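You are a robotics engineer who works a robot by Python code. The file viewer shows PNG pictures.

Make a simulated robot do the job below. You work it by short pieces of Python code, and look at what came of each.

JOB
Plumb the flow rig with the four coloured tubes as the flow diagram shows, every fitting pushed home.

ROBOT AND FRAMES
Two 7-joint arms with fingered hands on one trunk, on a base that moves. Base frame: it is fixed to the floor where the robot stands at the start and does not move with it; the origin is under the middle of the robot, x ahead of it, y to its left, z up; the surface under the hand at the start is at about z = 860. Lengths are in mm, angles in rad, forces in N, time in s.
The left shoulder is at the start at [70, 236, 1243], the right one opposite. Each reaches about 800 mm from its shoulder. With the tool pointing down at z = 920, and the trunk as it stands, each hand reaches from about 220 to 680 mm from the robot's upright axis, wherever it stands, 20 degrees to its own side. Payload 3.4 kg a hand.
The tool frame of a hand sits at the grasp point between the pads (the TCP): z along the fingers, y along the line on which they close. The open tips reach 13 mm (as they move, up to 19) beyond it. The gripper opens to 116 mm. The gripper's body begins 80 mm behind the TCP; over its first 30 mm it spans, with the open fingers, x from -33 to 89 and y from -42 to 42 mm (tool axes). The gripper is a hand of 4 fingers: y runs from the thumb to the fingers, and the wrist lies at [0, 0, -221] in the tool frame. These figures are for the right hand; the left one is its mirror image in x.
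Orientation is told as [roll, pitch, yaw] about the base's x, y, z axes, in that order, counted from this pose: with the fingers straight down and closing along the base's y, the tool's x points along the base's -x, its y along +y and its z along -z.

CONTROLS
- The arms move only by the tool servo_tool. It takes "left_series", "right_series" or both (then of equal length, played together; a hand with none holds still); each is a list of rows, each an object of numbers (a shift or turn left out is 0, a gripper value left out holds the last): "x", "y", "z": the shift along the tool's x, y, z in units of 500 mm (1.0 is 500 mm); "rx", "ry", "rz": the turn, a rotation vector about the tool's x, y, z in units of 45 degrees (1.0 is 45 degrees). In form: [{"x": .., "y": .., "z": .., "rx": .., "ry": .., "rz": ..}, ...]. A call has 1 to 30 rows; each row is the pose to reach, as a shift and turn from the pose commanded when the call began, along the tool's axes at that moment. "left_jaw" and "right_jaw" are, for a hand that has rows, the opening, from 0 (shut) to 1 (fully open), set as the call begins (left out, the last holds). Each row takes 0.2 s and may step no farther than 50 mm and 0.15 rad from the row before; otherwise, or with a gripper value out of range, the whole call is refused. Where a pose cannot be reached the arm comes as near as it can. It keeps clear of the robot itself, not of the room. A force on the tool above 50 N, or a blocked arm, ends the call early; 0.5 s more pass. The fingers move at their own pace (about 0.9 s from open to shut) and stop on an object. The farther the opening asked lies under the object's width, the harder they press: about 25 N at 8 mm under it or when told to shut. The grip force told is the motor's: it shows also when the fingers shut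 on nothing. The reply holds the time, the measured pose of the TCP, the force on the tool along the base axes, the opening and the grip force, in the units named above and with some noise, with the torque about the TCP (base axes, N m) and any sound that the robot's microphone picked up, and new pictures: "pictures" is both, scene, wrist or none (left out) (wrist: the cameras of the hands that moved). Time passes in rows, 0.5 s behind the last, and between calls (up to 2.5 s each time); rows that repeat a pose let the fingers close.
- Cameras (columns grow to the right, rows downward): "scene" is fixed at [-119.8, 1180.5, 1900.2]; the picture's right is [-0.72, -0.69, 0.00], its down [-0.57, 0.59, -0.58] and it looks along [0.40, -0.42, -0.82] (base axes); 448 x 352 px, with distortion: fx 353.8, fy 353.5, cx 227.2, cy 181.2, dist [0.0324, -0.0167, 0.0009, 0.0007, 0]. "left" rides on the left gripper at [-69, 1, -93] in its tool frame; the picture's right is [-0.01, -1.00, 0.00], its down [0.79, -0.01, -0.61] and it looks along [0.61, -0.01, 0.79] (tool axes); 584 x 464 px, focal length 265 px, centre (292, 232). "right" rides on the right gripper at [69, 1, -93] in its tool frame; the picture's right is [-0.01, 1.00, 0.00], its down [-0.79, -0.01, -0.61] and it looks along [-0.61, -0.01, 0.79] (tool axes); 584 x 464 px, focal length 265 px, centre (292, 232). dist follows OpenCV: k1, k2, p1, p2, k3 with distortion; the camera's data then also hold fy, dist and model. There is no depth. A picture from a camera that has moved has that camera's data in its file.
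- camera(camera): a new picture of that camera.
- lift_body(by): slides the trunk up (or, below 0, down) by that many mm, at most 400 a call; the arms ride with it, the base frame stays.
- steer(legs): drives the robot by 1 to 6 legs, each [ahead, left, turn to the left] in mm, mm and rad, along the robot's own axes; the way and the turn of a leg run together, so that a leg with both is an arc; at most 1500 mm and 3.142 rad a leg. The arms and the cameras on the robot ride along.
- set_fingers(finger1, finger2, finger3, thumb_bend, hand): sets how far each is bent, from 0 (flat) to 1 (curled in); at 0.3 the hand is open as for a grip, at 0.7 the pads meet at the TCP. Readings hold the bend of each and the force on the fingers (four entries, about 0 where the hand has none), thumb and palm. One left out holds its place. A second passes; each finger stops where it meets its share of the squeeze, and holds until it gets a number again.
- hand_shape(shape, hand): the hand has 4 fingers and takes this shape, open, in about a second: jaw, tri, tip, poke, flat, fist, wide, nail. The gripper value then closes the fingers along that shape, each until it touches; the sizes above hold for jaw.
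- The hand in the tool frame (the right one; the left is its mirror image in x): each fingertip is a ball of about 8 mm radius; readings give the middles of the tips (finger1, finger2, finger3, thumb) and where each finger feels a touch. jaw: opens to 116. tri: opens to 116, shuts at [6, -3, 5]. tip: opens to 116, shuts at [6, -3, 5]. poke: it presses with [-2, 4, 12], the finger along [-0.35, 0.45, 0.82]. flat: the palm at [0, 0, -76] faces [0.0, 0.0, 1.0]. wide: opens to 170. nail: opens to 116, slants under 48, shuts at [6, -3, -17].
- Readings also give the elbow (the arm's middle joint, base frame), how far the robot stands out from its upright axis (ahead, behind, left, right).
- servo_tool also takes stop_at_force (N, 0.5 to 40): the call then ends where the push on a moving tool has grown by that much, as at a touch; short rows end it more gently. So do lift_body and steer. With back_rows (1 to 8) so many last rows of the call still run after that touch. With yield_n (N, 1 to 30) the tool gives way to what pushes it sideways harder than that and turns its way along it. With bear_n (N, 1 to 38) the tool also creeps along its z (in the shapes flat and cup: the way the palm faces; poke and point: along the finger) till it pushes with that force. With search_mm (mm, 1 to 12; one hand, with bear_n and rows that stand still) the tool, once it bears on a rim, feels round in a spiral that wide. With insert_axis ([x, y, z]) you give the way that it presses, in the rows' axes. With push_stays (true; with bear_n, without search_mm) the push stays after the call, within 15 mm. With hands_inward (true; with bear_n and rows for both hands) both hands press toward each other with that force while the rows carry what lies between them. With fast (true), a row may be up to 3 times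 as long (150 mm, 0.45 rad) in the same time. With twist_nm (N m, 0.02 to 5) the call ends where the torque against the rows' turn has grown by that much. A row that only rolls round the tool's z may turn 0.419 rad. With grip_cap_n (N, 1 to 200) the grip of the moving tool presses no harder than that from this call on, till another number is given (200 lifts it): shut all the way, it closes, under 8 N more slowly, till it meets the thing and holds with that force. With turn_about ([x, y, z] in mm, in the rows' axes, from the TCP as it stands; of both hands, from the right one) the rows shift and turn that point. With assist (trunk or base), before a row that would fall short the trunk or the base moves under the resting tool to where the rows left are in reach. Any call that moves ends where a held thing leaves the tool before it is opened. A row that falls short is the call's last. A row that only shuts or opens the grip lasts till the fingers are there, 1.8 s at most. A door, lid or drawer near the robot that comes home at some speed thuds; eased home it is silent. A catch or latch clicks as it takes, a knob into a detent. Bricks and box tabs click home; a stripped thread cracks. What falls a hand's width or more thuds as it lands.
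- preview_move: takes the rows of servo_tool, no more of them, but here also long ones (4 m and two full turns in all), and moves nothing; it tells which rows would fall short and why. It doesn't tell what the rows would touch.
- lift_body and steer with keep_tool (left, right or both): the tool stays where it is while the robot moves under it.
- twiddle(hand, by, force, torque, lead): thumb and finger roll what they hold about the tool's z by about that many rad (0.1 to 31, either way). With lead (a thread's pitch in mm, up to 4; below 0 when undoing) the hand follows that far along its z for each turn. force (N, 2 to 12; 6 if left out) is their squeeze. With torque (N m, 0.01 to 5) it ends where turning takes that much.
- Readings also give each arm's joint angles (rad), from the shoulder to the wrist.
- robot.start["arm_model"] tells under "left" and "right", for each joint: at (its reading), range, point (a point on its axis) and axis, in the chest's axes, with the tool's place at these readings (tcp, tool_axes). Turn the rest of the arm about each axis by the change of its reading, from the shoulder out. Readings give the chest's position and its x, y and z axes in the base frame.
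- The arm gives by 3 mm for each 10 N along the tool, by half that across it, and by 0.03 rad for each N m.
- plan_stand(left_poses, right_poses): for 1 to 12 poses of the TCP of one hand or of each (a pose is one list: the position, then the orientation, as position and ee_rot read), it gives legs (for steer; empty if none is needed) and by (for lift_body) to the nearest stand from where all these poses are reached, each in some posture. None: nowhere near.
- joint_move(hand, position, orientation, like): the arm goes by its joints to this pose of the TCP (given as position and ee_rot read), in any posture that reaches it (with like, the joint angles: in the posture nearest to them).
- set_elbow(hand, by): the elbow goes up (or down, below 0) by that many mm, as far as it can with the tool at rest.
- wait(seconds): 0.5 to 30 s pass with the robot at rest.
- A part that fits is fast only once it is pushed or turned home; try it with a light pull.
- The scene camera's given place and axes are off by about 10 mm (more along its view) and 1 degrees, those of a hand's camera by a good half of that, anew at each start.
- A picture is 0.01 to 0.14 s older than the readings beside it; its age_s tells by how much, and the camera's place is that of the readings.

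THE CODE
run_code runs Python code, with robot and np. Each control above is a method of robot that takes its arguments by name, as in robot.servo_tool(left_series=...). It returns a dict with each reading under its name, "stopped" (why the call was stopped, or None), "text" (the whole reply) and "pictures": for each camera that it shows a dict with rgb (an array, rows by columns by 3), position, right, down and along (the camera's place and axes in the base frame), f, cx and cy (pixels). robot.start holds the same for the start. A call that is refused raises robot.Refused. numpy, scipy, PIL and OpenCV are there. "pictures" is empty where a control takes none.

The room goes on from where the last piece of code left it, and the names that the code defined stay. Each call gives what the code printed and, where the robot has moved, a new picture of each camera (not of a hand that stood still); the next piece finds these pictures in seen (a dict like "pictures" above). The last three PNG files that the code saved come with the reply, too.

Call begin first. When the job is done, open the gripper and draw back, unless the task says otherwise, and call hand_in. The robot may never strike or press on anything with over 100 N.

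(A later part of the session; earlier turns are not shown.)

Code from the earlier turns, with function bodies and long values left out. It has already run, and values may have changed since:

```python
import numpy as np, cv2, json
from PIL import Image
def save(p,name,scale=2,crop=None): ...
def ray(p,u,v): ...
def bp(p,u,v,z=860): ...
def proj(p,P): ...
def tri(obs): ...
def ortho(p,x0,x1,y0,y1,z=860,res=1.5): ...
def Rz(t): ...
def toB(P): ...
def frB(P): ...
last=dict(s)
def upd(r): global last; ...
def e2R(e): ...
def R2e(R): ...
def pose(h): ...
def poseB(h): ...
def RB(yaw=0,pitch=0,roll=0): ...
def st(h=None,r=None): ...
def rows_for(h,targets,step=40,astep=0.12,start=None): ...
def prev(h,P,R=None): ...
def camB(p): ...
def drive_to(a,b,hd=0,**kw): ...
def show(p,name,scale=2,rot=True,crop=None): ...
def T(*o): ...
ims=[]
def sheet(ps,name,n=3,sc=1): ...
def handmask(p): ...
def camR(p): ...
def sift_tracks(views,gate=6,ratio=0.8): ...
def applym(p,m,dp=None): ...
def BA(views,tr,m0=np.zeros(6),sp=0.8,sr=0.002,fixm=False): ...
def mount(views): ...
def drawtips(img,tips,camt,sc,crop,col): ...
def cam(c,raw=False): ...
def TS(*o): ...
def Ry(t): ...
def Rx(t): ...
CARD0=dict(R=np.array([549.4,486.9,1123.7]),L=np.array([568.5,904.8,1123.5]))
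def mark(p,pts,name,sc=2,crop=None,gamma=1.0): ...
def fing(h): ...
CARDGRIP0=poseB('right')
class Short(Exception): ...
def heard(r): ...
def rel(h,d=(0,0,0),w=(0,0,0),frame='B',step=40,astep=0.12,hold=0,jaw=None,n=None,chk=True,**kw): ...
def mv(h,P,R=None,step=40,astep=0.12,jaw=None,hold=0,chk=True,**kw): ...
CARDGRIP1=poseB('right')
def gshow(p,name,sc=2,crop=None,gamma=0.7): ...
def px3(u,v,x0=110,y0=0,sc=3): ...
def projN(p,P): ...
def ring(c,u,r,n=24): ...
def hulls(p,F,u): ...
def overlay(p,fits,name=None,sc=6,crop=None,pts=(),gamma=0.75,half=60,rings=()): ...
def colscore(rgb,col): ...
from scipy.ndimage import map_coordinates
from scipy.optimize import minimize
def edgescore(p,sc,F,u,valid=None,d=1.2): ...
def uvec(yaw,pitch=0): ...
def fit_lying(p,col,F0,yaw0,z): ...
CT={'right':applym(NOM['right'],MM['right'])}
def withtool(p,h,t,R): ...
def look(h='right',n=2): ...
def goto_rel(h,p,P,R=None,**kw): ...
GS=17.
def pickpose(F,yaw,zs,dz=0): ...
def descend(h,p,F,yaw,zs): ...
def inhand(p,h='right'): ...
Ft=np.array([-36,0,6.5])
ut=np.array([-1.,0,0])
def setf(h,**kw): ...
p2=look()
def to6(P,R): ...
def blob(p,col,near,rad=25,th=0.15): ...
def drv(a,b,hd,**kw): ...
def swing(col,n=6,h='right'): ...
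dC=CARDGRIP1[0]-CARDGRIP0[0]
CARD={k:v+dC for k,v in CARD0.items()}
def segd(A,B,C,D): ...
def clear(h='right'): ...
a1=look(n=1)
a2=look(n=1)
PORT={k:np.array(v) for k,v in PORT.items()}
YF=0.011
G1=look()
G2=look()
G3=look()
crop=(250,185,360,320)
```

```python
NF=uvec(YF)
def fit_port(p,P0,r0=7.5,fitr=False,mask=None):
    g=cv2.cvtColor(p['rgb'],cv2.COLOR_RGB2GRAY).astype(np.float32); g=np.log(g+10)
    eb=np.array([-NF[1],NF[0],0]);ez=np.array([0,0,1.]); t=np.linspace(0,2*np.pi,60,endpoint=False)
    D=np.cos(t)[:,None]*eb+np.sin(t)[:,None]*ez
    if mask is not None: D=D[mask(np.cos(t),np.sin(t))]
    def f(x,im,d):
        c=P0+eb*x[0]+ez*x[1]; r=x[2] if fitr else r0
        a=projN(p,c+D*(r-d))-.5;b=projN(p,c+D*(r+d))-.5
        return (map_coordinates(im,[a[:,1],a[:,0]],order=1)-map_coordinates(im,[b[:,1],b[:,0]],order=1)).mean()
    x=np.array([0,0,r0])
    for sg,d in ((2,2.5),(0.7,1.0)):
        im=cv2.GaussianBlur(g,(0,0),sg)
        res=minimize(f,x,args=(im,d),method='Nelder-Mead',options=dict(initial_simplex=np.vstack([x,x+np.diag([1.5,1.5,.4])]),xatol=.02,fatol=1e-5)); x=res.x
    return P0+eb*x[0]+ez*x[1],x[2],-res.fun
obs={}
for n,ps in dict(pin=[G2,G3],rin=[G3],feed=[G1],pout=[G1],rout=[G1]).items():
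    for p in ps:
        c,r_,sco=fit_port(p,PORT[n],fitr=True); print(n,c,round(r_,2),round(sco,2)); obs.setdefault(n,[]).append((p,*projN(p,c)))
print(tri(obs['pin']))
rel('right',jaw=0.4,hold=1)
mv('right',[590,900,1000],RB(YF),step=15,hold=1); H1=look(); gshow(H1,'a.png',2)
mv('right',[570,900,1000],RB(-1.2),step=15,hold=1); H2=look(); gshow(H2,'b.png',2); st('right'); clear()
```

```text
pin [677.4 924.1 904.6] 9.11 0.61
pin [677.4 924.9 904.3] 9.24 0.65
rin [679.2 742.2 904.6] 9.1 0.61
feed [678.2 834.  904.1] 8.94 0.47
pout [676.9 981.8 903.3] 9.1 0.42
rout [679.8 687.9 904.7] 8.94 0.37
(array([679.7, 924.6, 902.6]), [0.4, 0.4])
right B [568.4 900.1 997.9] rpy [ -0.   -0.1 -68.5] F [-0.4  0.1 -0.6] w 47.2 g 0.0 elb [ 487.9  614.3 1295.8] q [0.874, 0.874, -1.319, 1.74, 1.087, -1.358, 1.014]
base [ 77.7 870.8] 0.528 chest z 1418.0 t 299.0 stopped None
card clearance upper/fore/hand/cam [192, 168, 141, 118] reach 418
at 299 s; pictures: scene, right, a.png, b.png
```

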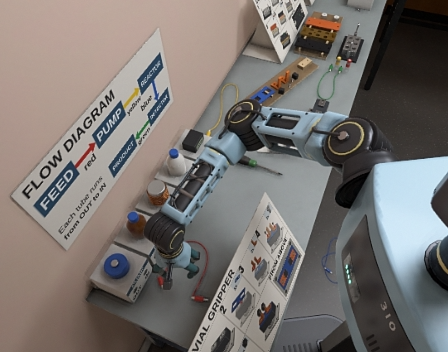

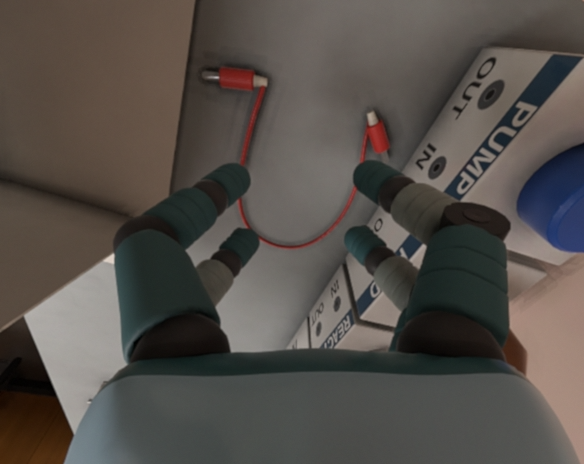

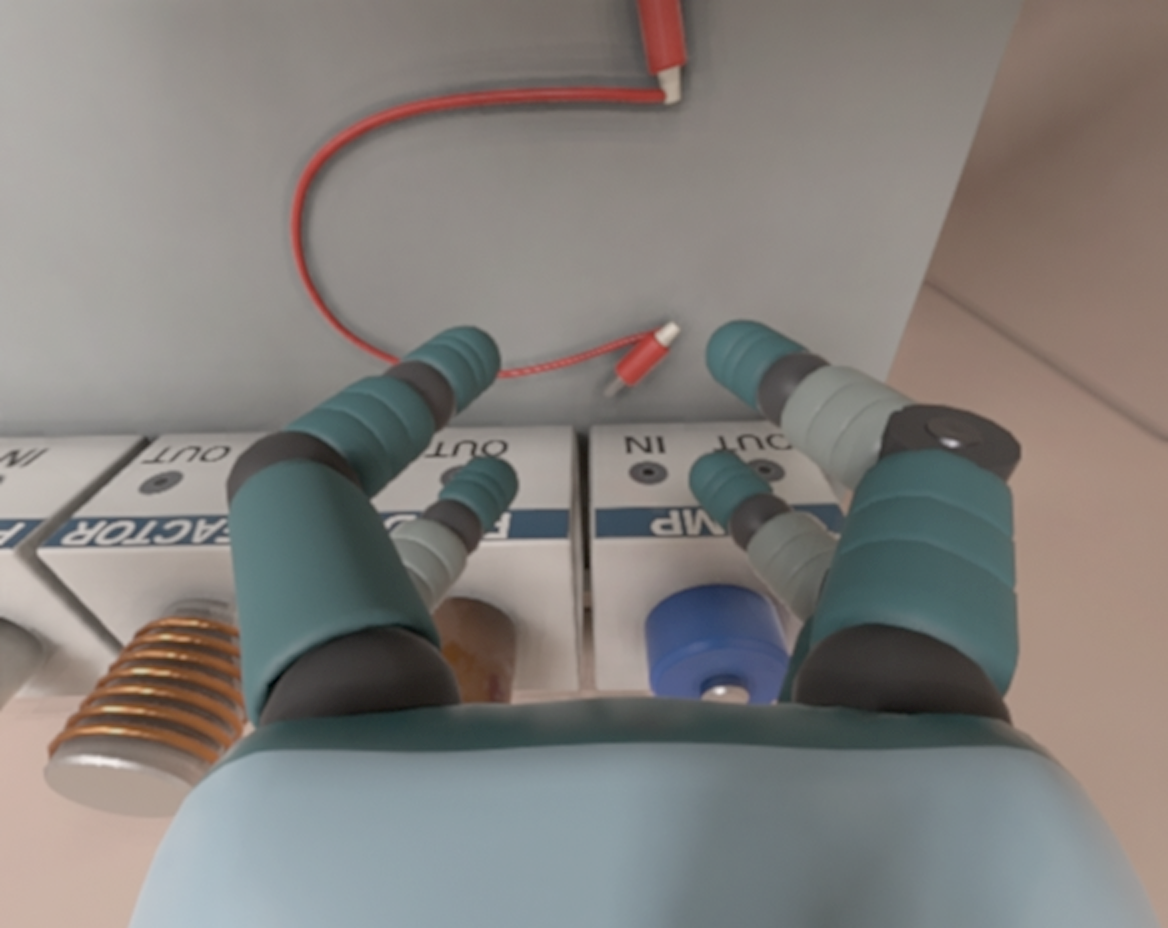

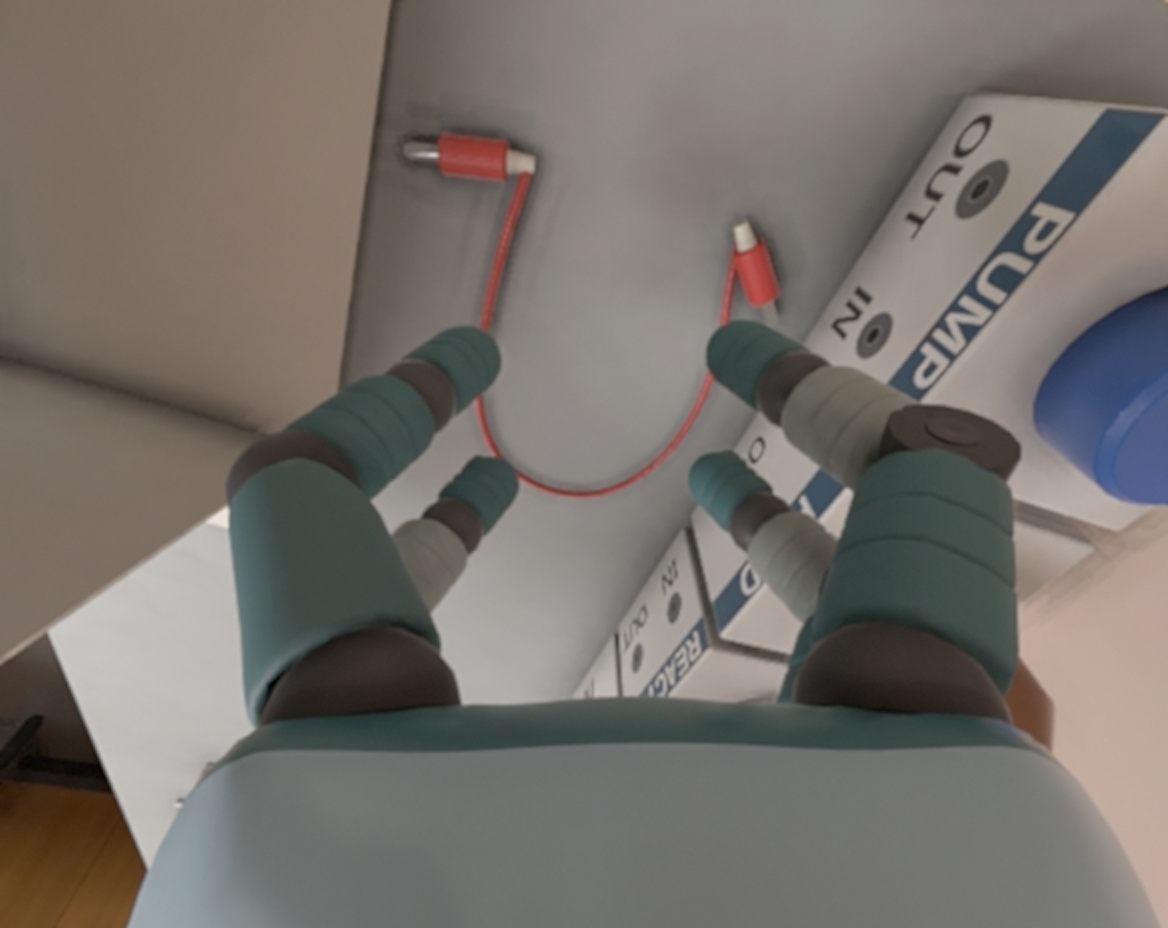

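```python
ZT=860.
def guess(p,tip,col_end,z):
    a=bp(p,*tip,z);b=bp(p,*col_end,z);u=(a-b)/np.linalg.norm(a-b)
    return (a+b)/2+u*11,np.arctan2(u[1],u[0])
F0,y0=guess(H2,(201,75),(268,82),ZT+6.5); FB,yB=fit_lying(H2,'red',F0,y0,ZT+6.5); print(FB,np.degrees(yB))
F0,y0=guess(H1,(304,197),(338,162),ZT+6.5); FA,yA=fit_lying(H1,'red',F0,y0,ZT+6.5); print(FA,np.degrees(yA))
print('table check',tri([(H1,336,51),(H2,267,82),(G3,313,39)]),tri([(H1,338,162),(H2,371,112),(G3,323,204)]))
for n,ps in dict(pin=[H1,H2],pout=[H2],rin=[H2],rout=[H1,H2]).items():
    for p in ps:
        c,r_,sco=fit_port(p,PORT[n]+[0,1.5,1],r0=9.05); print(n,c,round(sco,2)); obs.setdefault(n,[]).append((p,*projN(p,c)))
for n in ('pin','pout','rin','rout'): print(n,tri(obs[n]))
print('plate edge',bp(H2,195,10,863),bp(H2,170,190,863))
Image.fromarray(np.hstack([overlay(H2,[(FB,uvec(yB))],None,6,half=50),overlay(H1,[(FA,uvec(yA))],None,6,half=50)])).save('a.png')
P,R=pickpose(FB,yB,ZT,30); print(P,prev('right',P,R))
```

```text
[496.5 920.5 866.5] -165.04097909423538
[647.3 912.6 866.5] -45.10944625966909
table check (array([531.7, 928.8, 860.4]), [0.3, 0.1, 0.2]) (array([620.9, 938.5, 861.6]), [0.4, 0.6, 0.9])
pin [677.4 924.  905.6] 0.45
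pin [677.4 924.7 904.5] 0.51
pout [676.9 980.4 904.8] 0.55
rin [679.2 741.3 903.5] 0.26
rout [679.8 686.3 906.5] 0.37
rout [679.8 684.7 903. ] 0.2
pin (array([678.6, 924.5, 903.5]), [0.3, 0.5, 0.5, 0.4])
pout (array([674.7, 980.3, 907. ]), [0.5, 0.5])
rin (array([677.8, 743.8, 905.6]), [0.1, 0.1])
rout (array([679. , 687.7, 905.8]), [1.0, 1.5, 1.0])
plate edge [471.9 954.1 863. ] [467.3 803.  863. ]
[531.3 929.8 903. ] every row is in reach
right fingertips at the last pose, as now bent (base frame): [[196.0, 1045.0, 900.0], [165.0, 1023.0, 899.0], [129.0, 1073.0, 899.0], [160.0, 1095.0, 900.0]]
at 299 s; pictures: scene, a.png
```

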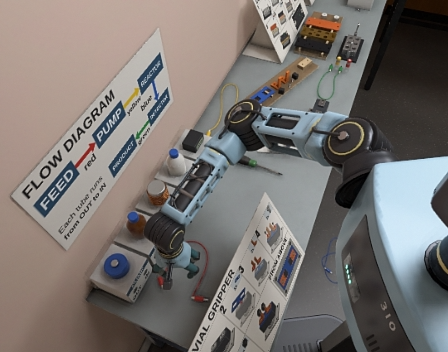

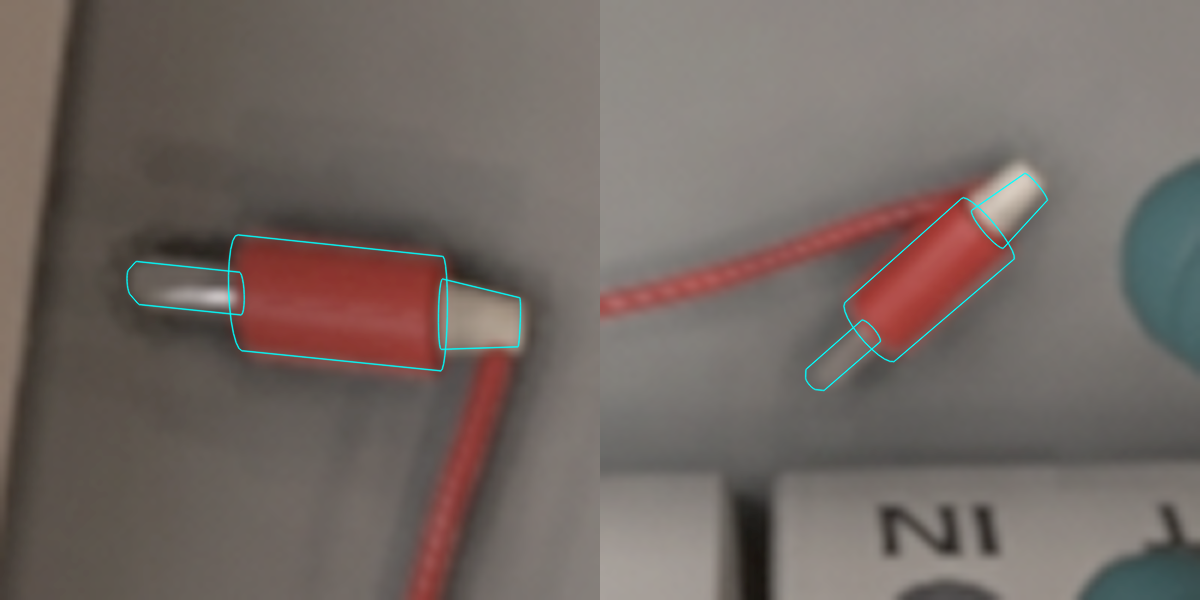

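```python
for k,v in dict(pin=[678.3,924.5,904],pout=[677.7,980.3,904],feed=[679.2,833,904],rin=[680.0,741,904],rout=[680.6,685.5,904],prod=[681.5,593,904],detout=[682.6,501,904],detin=[683.3,445.3,904]).items(): PORT[k]=np.array(v)
def hover(h,col,F,yaw,zs,dz=22,name='a.png',fw=0.62,rw=0.55):
    P,R=pickpose(F,yaw,zs,dz+25); mv(h,P,R,step=12,stop_at_force=8)
    setf(h,finger1=rw,thumb_bend=rw,finger2=fw,finger3=fw)
    P,R=pickpose(F,yaw,zs,dz); mv(h,P,R,step=12,stop_at_force=8,hold=1)
    p=look(h); F,yaw=fit_lying(p,col,F,yaw,zs+6.5)
    print('fit',F,round(np.degrees(yaw),1),'in tool',p['tool'][1].T@(F-p['tool'][0])); st(h); clear(h)
    overlay(p,[(F,uvec(yaw))],name,6,half=70)
    return p,F,yaw
mv('right',[555,925,990],RB(-2.0),step=15,astep=0.1); mv('right',[550,928,980],RB(yB),step=15,astep=0.1); st('right'); clear()
p,FB,yB=hover('right','red',FB,yB,ZT)
```

```text
right B [549.8 928.1 981.7] rpy [  -0.2   -0.2 -165. ] F [ 0.3 -0.1  0.3] w 47.2 g 0.0 elb [ 469.5  637.1 1256.6] q [0.691, 0.733, -1.127, 1.693, 0.935, -1.447, 2.688]
base [ 77.7 870.8] 0.528 chest z 1418.4 t 303.8 stopped None
card clearance upper/fore/hand/cam [145, 137, 122, 144] reach 427
fit [496.5 920.1 866.5] -165.0 in tool [-35.6   0.9  28.4]
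right B [531.1 930.  894.2] rpy [  -0.2    0.1 -165. ] F [0.3 0.1 0.2] w 45.0 g 0.0 elb [ 454.7  656.2 1228.2] q [0.6, 0.625, -1.208, 1.485, 0.826, -1.253, 2.669]
base [ 77.7 870.8] 0.528 chest z 1418.2 t 309.1 stopped None
card clearance upper/fore/hand/cam [110, 84, 103, 103] reach 466
at 309 s; pictures: scene, right, a.png
```

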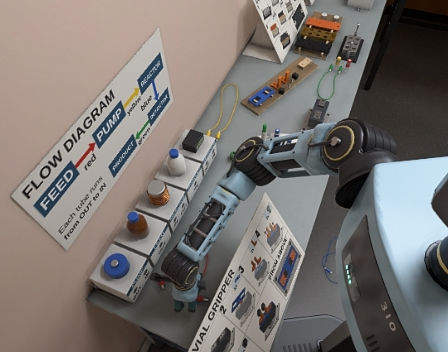

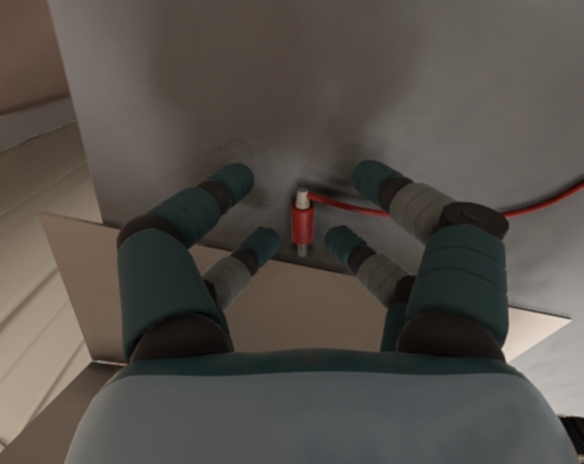

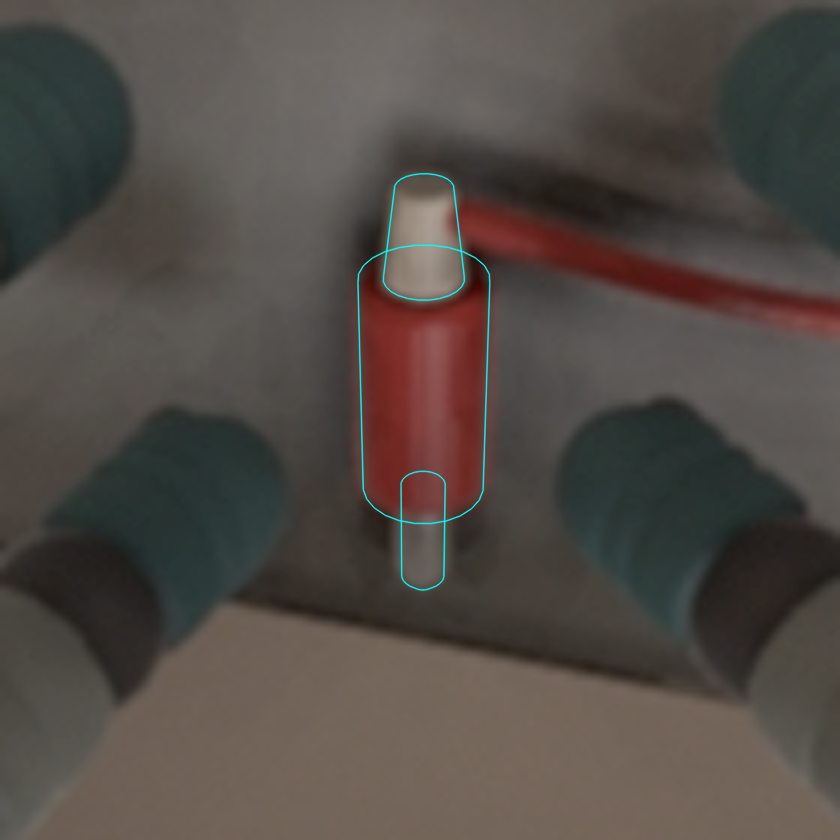

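```python
r=upd(robot.set_elbow(hand='right',by=35)); st('right'); clear()
def touchdown(h,col,F,yaw,zs,f=4.0):
    p=look(h); F,yaw=fit_lying(p,col,F,yaw,zs+6.5)
    P,R=pickpose(F,yaw,zs,6); goto_rel(h,p,P,R,step=8,hold=1,stop_at_force=6)
    r=rel(h,(0,0,11),frame='T',step=0.7,stop_at_force=f,chk=False); st(h); fing(h)
    return F,yaw
FB,yB=touchdown('right','red',FB,yB,ZT); clear()
r=setf('right',finger2=0.8,finger3=0.8); fing('right'); print(r.get('right_touch')); q1=look()
r=rel('right',(0,0,4),frame='T',step=0.7,stop_at_force=10,chk=False); st('right'); fing('right'); print(r.get('right_touch')); q2=look()
crop=(250,185,360,300)
Image.fromarray(np.hstack([overlay(inhand(q),[(Ft,ut)],None,6,crop=crop) for q in (p2,q1,q2)])).save('a.png')
```

```text
right B [530.8 930.1 893.9] rpy [  -0.2    0.2 -165. ] F [-0.3 -0.8 -1.1] w 45.0 g 0.1 elb [ 478.5  663.2 1263.3] q [0.824, 0.661, -1.529, 1.484, 0.979, -1.119, 2.784]
base [ 77.7 870.8] 0.528 chest z 1419.2 t 310.2 stopped None
card clearance upper/fore/hand/cam [151, 96, 102, 102] reach 467
STOPPED stopped in row 12 (right hand): the force on the tool changed by as much as was asked; the commanded pose now lies on the row's line, as far along as the tool got
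right B [530.2 928.7 874.1] rpy [   0.    -0.1 -164.9] F [ 0.5 -1.6  2.2] w 45.0 g 0.5 elb [ 474.1  674.2 1253.7] q [0.794, 0.623, -1.532, 1.403, 0.97, -1.08, 2.756]
base [ 77.7 870.8] 0.528 chest z 1419.2 t 314.2 stopped stopped in row 12 (right hand): the force on the tool changed by as much as was asked; the commanded pose now lies on the row's line, as far along as the tool got
tips [[19.3, 30.3, 4.3], [-19.7, 19.5, 5.4], [-18.6, -19.6, 5.5], [19.2, -30.4, 4.0]] ff [0.0, 1.8, 0.0, 0.0, 0.0, 0.0] bend [0.55, 0.62, 0.62, 0.55] T [-0.07, 0.02, 0.02]
card clearance upper/fore/hand/cam [141, 90, 106, 106] reach 480
tips [[19.3, 30.3, 4.3], [-19.0, 17.1, 4.6], [-18.7, -7.4, 0.5], [19.2, -30.4, 4.0]] ff [0.1, 7.5, 6.0, 0.1, 0.0, 0.0] bend [0.55, 0.64, 0.72, 0.55] T [-0.06, 0.02, -0.02]
[None, [-19.9, 11.9, 7.2], [-18.8, -1.9, 2.8], None]
right B [530.1 928.5 873.6] rpy [   0.1   -0.2 -165. ] F [-0.3  0.4  8.7] w 45.0 g 11.1 elb [ 474.1  676.  1250.2] q [0.794, 0.618, -1.531, 1.395, 0.974, -1.08, 2.751]
base [ 77.7 870.8] 0.528 chest z 1419.9 t 316.8 stopped None
tips [[19.3, 30.3, 4.3], [-19.0, 15.3, 4.4], [-18.7, -7.4, 0.5], [19.2, -30.4, 4.0]] ff [0.1, 15.1, 6.8, 0.0, 0.4, 0.0] bend [0.55, 0.64, 0.71, 0.55] T [-0.21, 0.1, 0.01]
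[None, [-17.7, 14.1, 10.1], [-18.9, -1.7, 2.3], [19.2, -32.6, 13.2]]
at 317 s; pictures: scene, right, a.png
```

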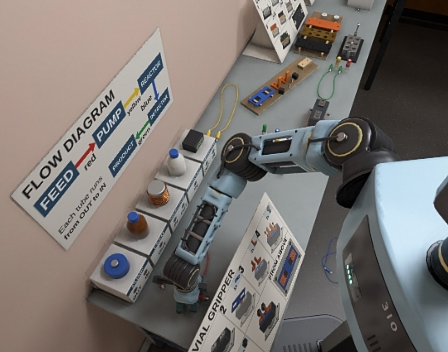

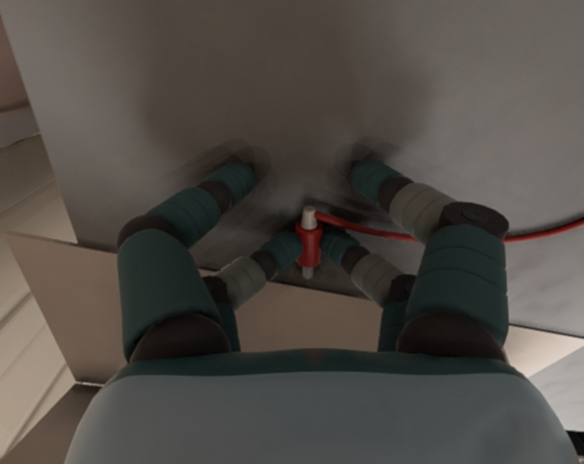

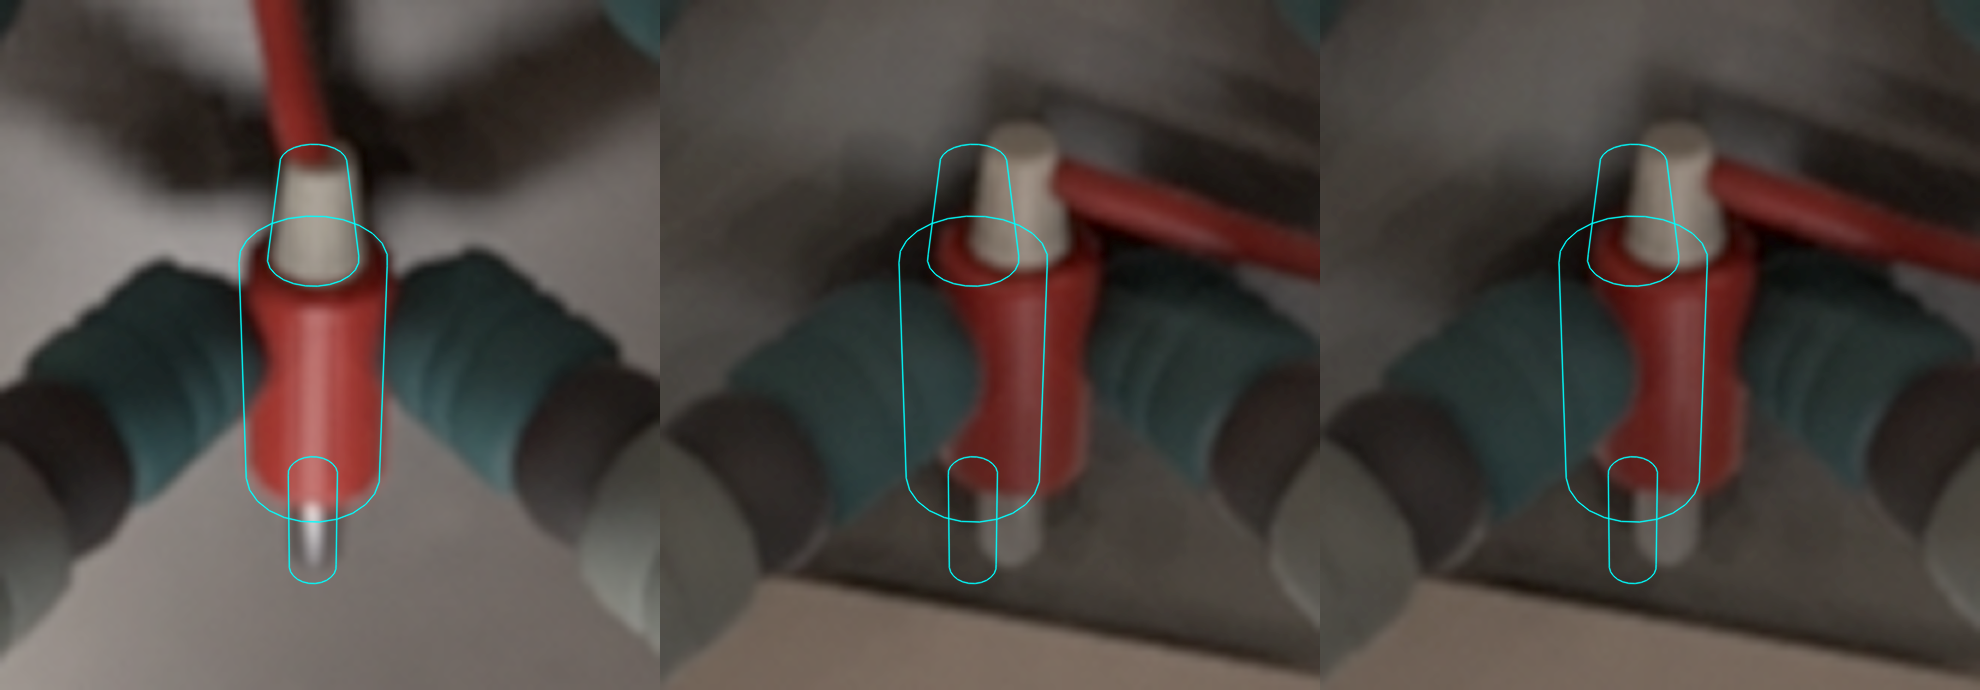

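```python
rel('right',(0,0,-3),frame='T',step=1,chk=False); rel('right',jaw=0.27,hold=2); rel('right',(0,0,15),step=8); st('right'); fing('right')
def bpx(u,v,x):
    o,d=ray(CT['right'],u,v); return o+d*(x-o[0])/d[0]
print('nail',[bpx(u,v,x) for u,v,x in [(340,202,19),(385,217,19),(508,226,31),(262,204,19),(222,217,19),(115,245,19)]])
print('jaw',[bpx(u,v,x) for u,v,x in [(336,178,19),(361,189,19),(441,208,31),(268,180,19),(245,192,19),(180,228,19)]])
Image.fromarray(np.vstack([cv2.resize((255*(ims[i][140:360,80:560]/255.)**0.7).astype(np.uint8),None,fx=3,fy=3,interpolation=cv2.INTER_CUBIC) for i in (2,3)])).save('a.png')
```

```text
right B [531.2 927.6 888.3] rpy [   0.    -0.1 -165. ] F [ 0.   0.  -1.5] w 31.5 g 0.0 elb [ 476.   666.1 1258.5] q [0.806, 0.651, -1.517, 1.461, 0.972, -1.117, 2.77]
base [ 77.7 870.8] 0.528 chest z 1421.1 t 320.2 stopped None
tips [[18.8, 24.5, 4.0], [-18.7, 23.6, 3.8], [-19.4, -23.3, 3.9], [19.4, -24.6, 5.3]] ff [0.0, 0.1, 0.0, 0.0, 0.0, 0.1] bend [0.59, 0.59, 0.6, 0.59] T [0.0, 0.0, 0.01]
nail [array([ 19. ,  14. , -16.2]), array([ 19. ,  28.4, -27.2]), array([ 31. ,  51.5, -50. ]), array([ 19. , -16.5, -16.6]), array([ 19. , -30.3, -25.2]), array([ 19. , -61.6, -40.2])]
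jaw [array([19. , 15.2,  4.9]), array([19. , 24.2, -6. ]), array([ 31. ,  38.3, -40.7]), array([ 19. , -15.6,   4.3]), array([ 19. , -24.5,  -6.6]), array([ 19. , -43.6, -31.5])]
at 320 s; pictures: scene, right, a.png
```

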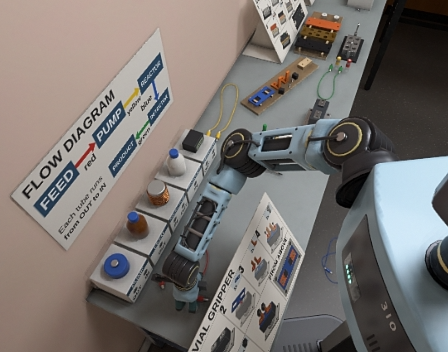

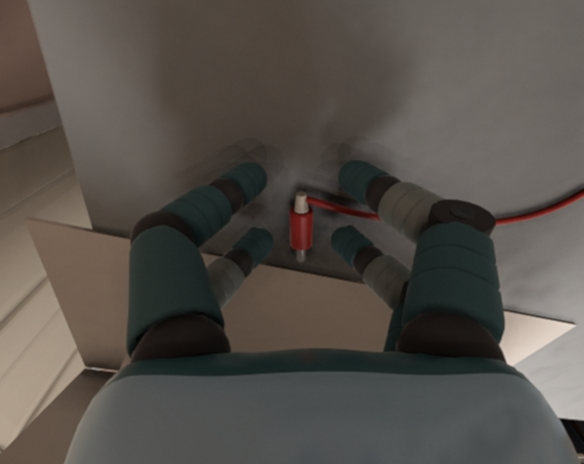

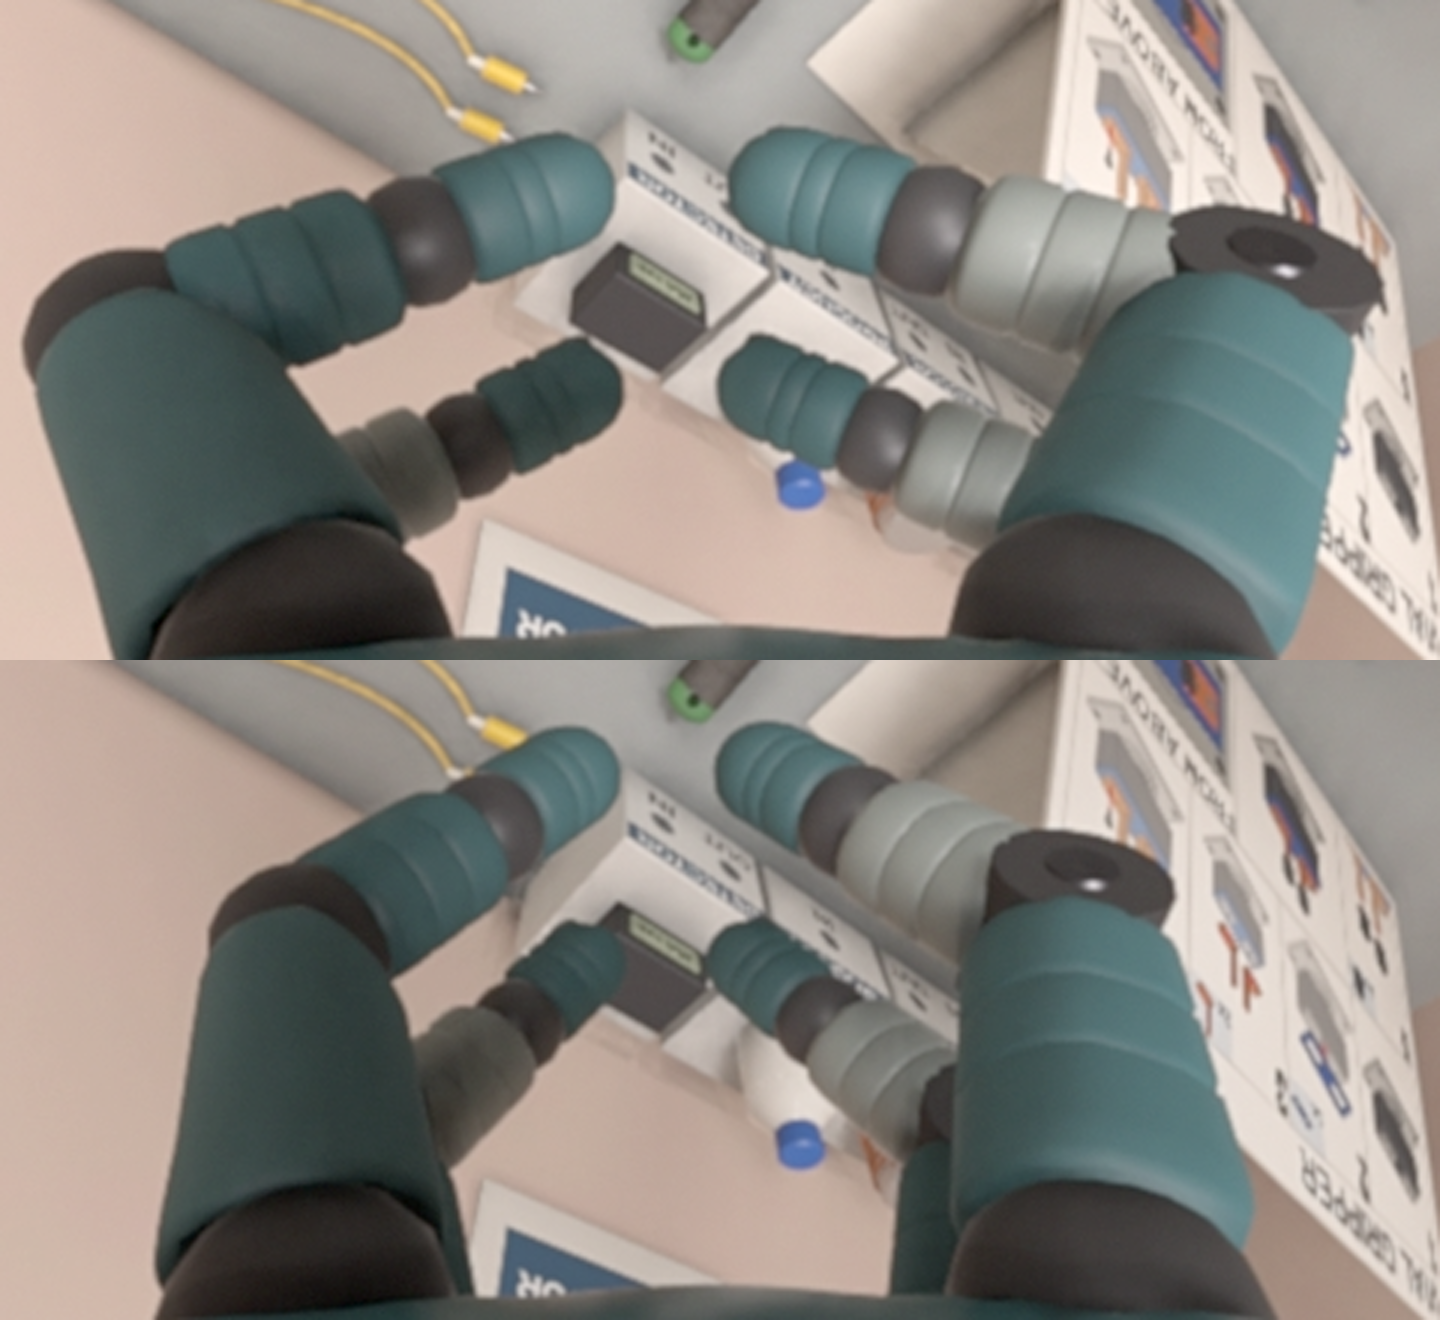

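```python
rel('right',(0,0,12),step=8)
r=upd(robot.hand_shape(shape='nail',hand='right')); heard(r)
rel('right',jaw=0.21,hold=4); st('right'); fing('right')
TZ=-8.   # tool z of the surface when the nails stand on it
def pickpose(F,yaw,zs,dz=0):
    P=np.array(F,float)-uvec(yaw)*(19+GS); P[2]=zs+TZ+dz; return P,RB(yaw=yaw)
p=look(); FB,yB=fit_lying(p,'red',FB,yB,ZT+6.5); print(FB,np.degrees(yB))
P,R=pickpose(FB,yB,ZT,18); goto_rel('right',p,P,R,step=8,hold=1,stop_at_force=6); st('right'); clear()
FB,yB=touchdown('right','red',FB,yB,ZT,3); clear(); print(last.get('right_touch'))
q0=look(); Fn=np.array([-36,0,-15.]); crop=(245,215,365,335)
overlay(inhand(q0),[(Fn,ut)],'a.png',6,crop=crop);
```

```text
right B [530.6 928.4 899.5] rpy [   0.1   -0.2 -165. ] F [ 0.1  0.6 -0.3] w 24.0 g 0.0 elb [ 480.   662.3 1261.5] q [0.817, 0.67, -1.508, 1.501, 0.977, -1.145, 2.779]
base [ 77.7 870.8] 0.528 chest z 1421.1 t 324.5 stopped None
tips [[19.4, 19.7, -17.1], [-19.1, 19.7, -16.9], [-19.4, -20.2, -16.8], [18.9, -20.2, -17.2]] ff [0.0, 0.0, 0.0, 0.1, 0.0, 0.0] bend [0.66, 0.66, 0.66, 0.48] T [0.01, -0.03, 0.03]
[496.7 918.8 866.5] -165.35596768574075
right B [530.8 927.2 868.8] rpy [   0.1    0.  -165.4] F [-0.6 -1.  -0.3] w 24.0 g 0.1 elb [ 471.   671.6 1248.1] q [0.773, 0.613, -1.511, 1.384, 0.955, -1.079, 2.752]
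base [ 77.7 870.8] 0.528 chest z 1421.1 t 326.2 stopped None
card clearance upper/fore/hand/cam [134, 88, 108, 108] reach 484
STOPPED stopped in row 13 (right hand): the force on the tool changed by as much as was asked; the commanded pose now lies on the row's line, as far along as the tool got
right B [535.  928.3 852.3] rpy [   0.2    0.  -164.8] F [-0.7 -0.2  1.1] w 24.5 g 0.0 elb [ 466.7  679.3 1242.3] q [0.756, 0.567, -1.508, 1.288, 0.962, -1.042, 2.702]
base [ 77.7 870.8] 0.528 chest z 1421.1 t 330.3 stopped stopped in row 13 (right hand): the force on the tool changed by as much as was asked; the commanded pose now lies on the row's line, as far along as the tool got
tips [[19.4, 19.7, -17.1], [-19.1, 19.7, -16.9], [-19.4, -20.2, -16.8], [18.7, -21.2, -17.4]] ff [0.4, 0.0, 0.5, 0.1, 0.5, 0.1] bend [0.66, 0.66, 0.66, 0.48] T [0.01, -0.04, 0.04]
card clearance upper/fore/hand/cam [127, 84, 118, 118] reach 498
[[19.0, 18.6, -8.2], None, [-18.2, -19.6, -7.9], [19.6, -18.7, -7.9]]
at 330 s; pictures: scene, right, a.png
```

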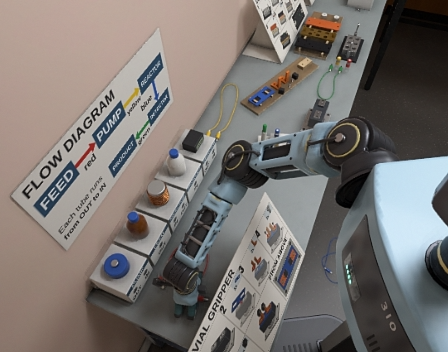

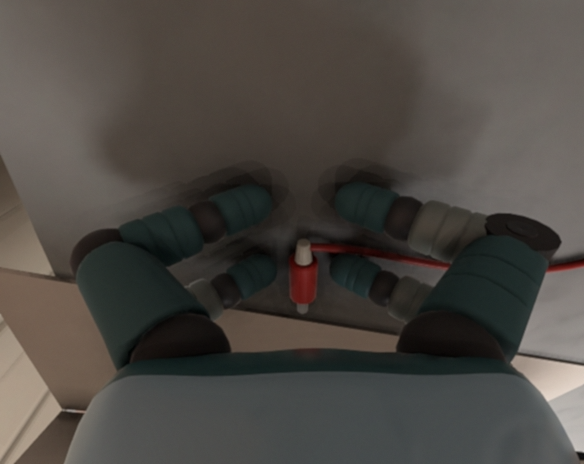

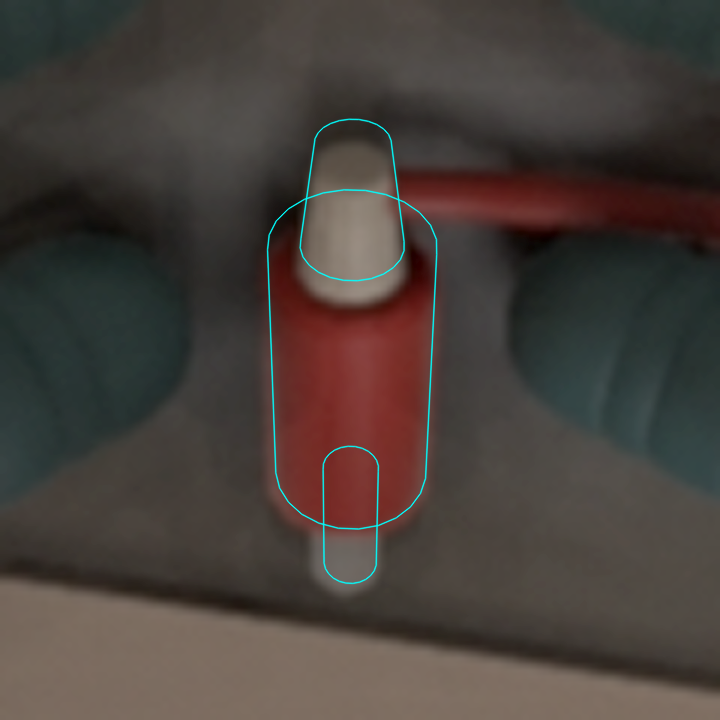

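```python
r=rel('right',jaw=0.0,hold=6,grip_cap_n=5,bear_n=3,chk=False); st('right'); fing('right'); print(r.get('right_touch')); q1=look()
r=rel('right',(0,0,16),step=8,hold=2); st('right'); fing('right'); print(r.get('right_touch')); q2=look()
Fn=np.array([-39,0,-15.])
Image.fromarray(np.hstack([overlay(inhand(q),[(Fn,ut)],None,6,crop=crop) for q in (q1,q2)])).save('a.png')
```

```text
right B [535.5 927.9 851.8] rpy [   0.3    0.  -164.8] F [0.1 0.4 2.3] w 0.0 g 5.3 elb [ 465.5  682.1 1241.4] q [0.754, 0.569, -1.506, 1.293, 0.958, -1.044, 2.704]
base [ 77.7 870.8] 0.528 chest z 1421.1 t 332.9 stopped None
tips [[19.2, 7.2, -15.3], [-19.4, 13.5, -18.8], [-18.5, -12.7, -17.7], [18.9, -4.5, -16.6]] ff [0.0, 3.4, 3.4, 0.1, 0.0, 0.0] bend [0.75, 0.72, 0.72, 0.58] T [-0.01, -0.05, 0.04]
[None, [-19.0, 6.8, -17.1], [-17.5, -7.0, -16.5], None]
right B [535.  928.5 867.3] rpy [   0.2    0.  -164.8] F [-0.3  0.2  0.2] w 0.0 g 4.8 elb [ 470.4  676.3 1246.3] q [0.768, 0.6, -1.496, 1.356, 0.96, -1.08, 2.721]
base [ 77.7 870.8] 0.528 chest z 1421.1 t 333.9 stopped None
tips [[19.2, 7.2, -15.3], [-19.4, 13.5, -18.8], [-18.5, -12.7, -17.7], [18.9, -4.5, -16.6]] ff [0.0, 3.4, 3.3, 0.1, 0.0, 0.0] bend [0.75, 0.72, 0.72, 0.58] T [0.02, -0.02, -0.03]
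[None, [-19.6, 7.6, -17.3], [-17.5, -6.3, -17.0], None]
at 334 s; pictures: scene, right, a.png
```

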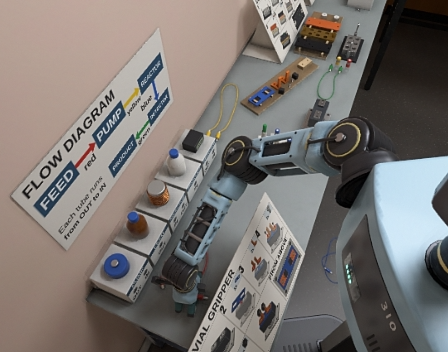

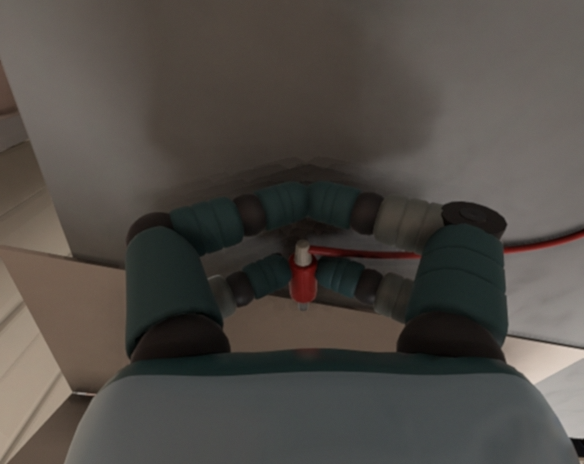

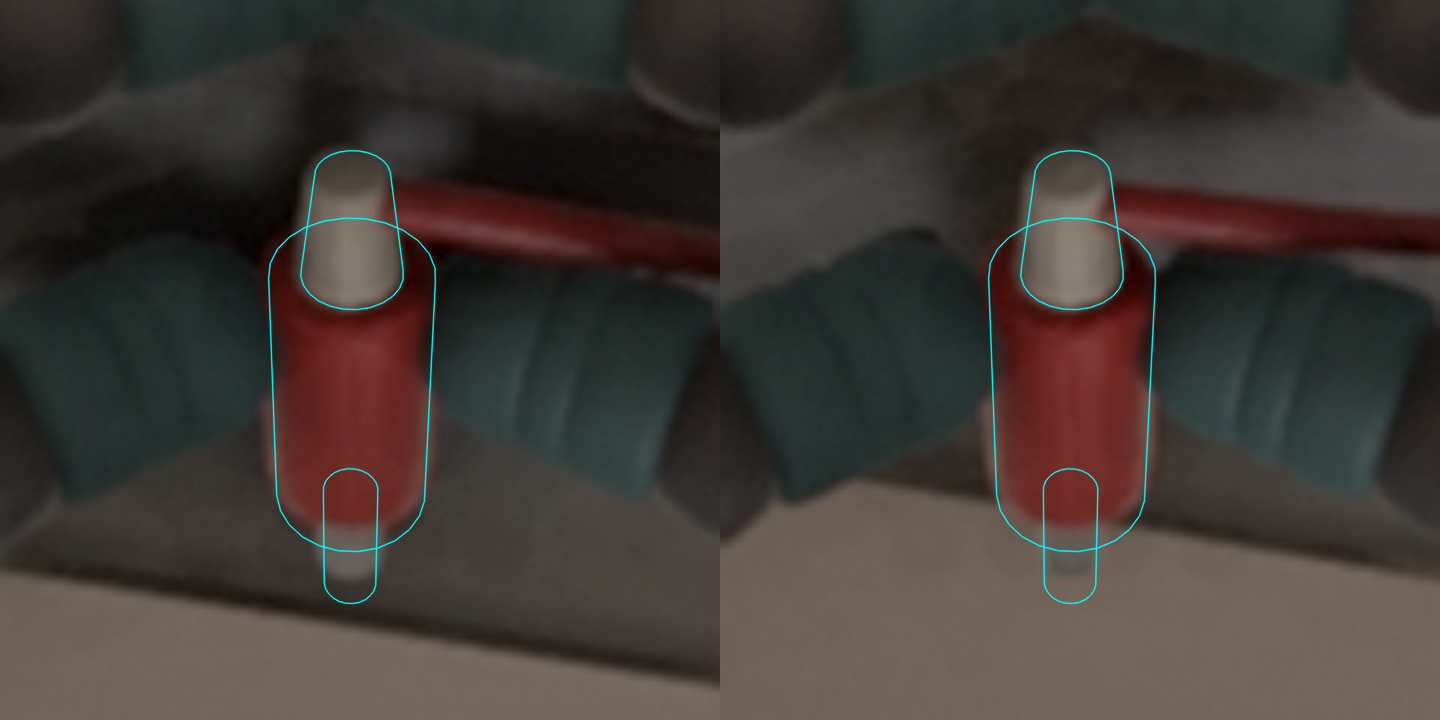

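```python
r=rel('right',jaw=0.0,hold=4,grip_cap_n=14); fing('right'); print(r.get('right_touch'),r['right_grasp_force'],r['time']); q3=look()
r=upd(robot.wait(seconds=10)); fing('right'); print(r.get('right_touch'),r['right_grasp_force'],r['time']); q4=look()
crop=(265,225,345,325)
Image.fromarray(np.hstack([overlay(inhand(q),[(Fn,ut)],None,6,crop=crop,gamma=.6) for q in (q0,q2,q3,q4)])).save('a.png')
```

```text
tips [[19.2, 5.8, -15.4], [-19.0, 11.9, -18.2], [-18.8, -12.5, -17.5], [18.8, -3.9, -17.5]] ff [0.1, 10.6, 10.6, 0.0, 0.1, 0.0] bend [0.76, 0.73, 0.73, 0.58] T [-0.01, 0.0, 0.04]
[None, [-19.3, 7.2, -17.2], [-17.7, -7.6, -17.5], None] 13.8 335.0
tips [[19.2, 5.8, -15.4], [-19.0, 11.9, -18.2], [-18.8, -12.5, -17.5], [18.8, -3.9, -17.5]] ff [0.0, 10.5, 10.5, 0.0, 0.1, 0.0] bend [0.76, 0.73, 0.73, 0.58] T [0.06, -0.02, -0.02]
[None, [-19.0, 6.7, -17.6], [-17.7, -7.4, -17.3], None] 14.2 345.0
at 345 s; pictures: scene, a.png
```

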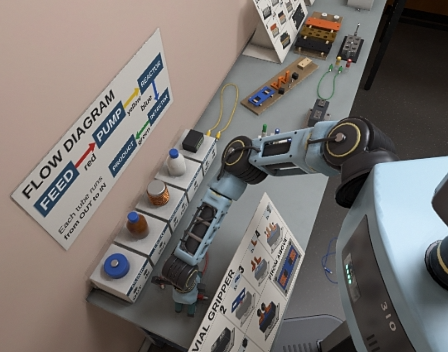

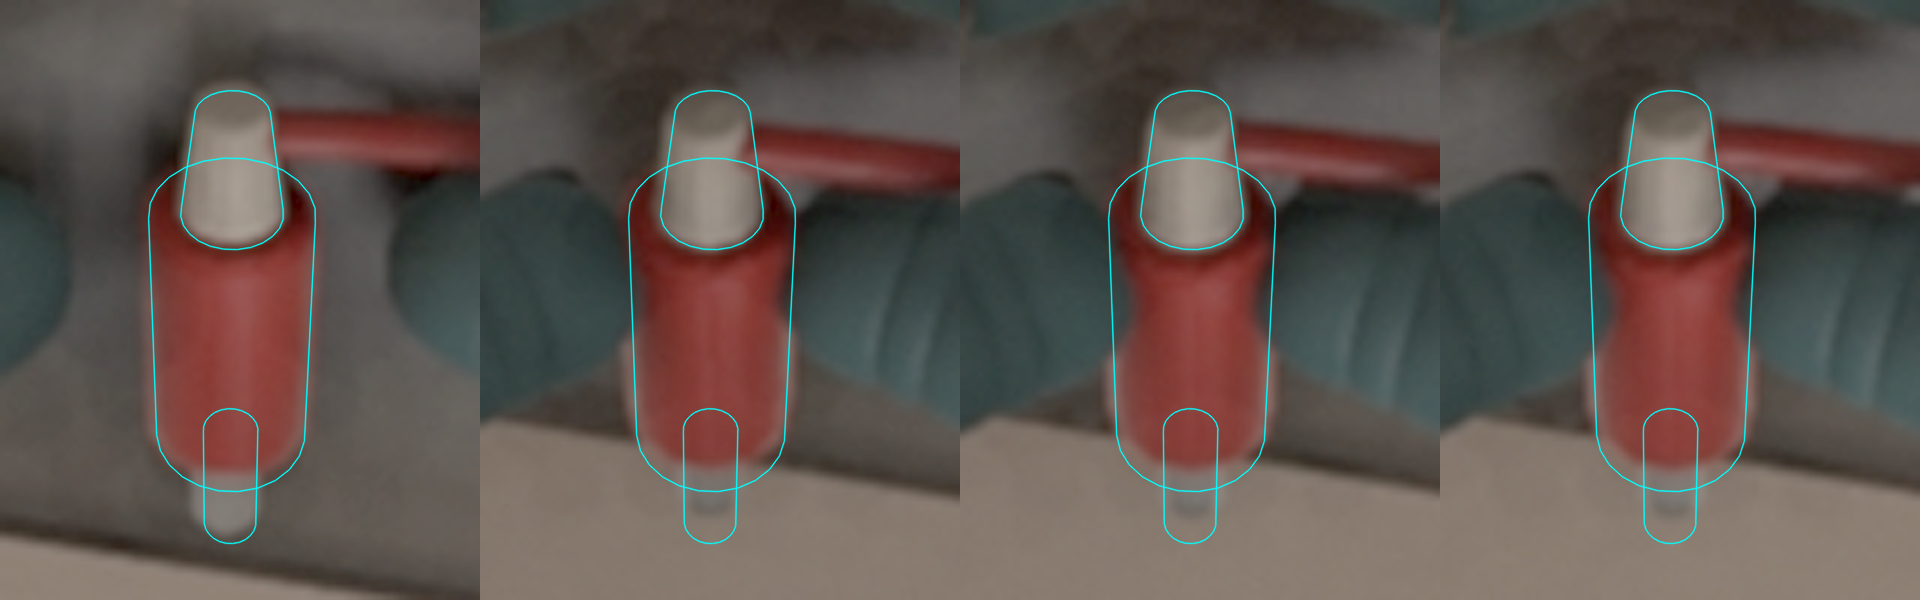

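```python
REF=q0
mv('right',[560,925,960],step=15); mv('right',[575,850,1130],step=20); clear()
mv('right',[575,760,1200],RB(-1.4),step=15,astep=0.12); mv('right',[570,680,1215],RB(YF),step=15,astep=0.12); st('right'); fing('right'); clear()
a1=look(n=1); gshow(a1,'a.png',2)
```

```text
card clearance upper/fore/hand/cam [262, 253, 149, 235] reach 356
right B [ 569.7  680.1 1214.7] rpy [-0.1  0.2  0.8] F [0.1 0.4 0.5] w 0.0 g 14.1 elb [ 368.5  453.5 1441.3] q [1.23, 1.799, -1.215, 2.203, 1.644, -1.548, -0.644]
base [ 77.7 870.8] 0.528 chest z 1420.9 t 356.7 stopped None
tips [[19.2, 5.8, -15.4], [-19.0, 11.9, -18.2], [-18.8, -12.5, -17.5], [18.8, -3.9, -17.5]] ff [0.0, 10.5, 10.3, 0.1, 0.1, 0.0] bend [0.76, 0.73, 0.73, 0.58] T [0.0, -0.02, -0.02]
card clearance upper/fore/hand/cam [329, 330, 177, 201] reach 315
at 357 s; pictures: scene, right, a.png
```

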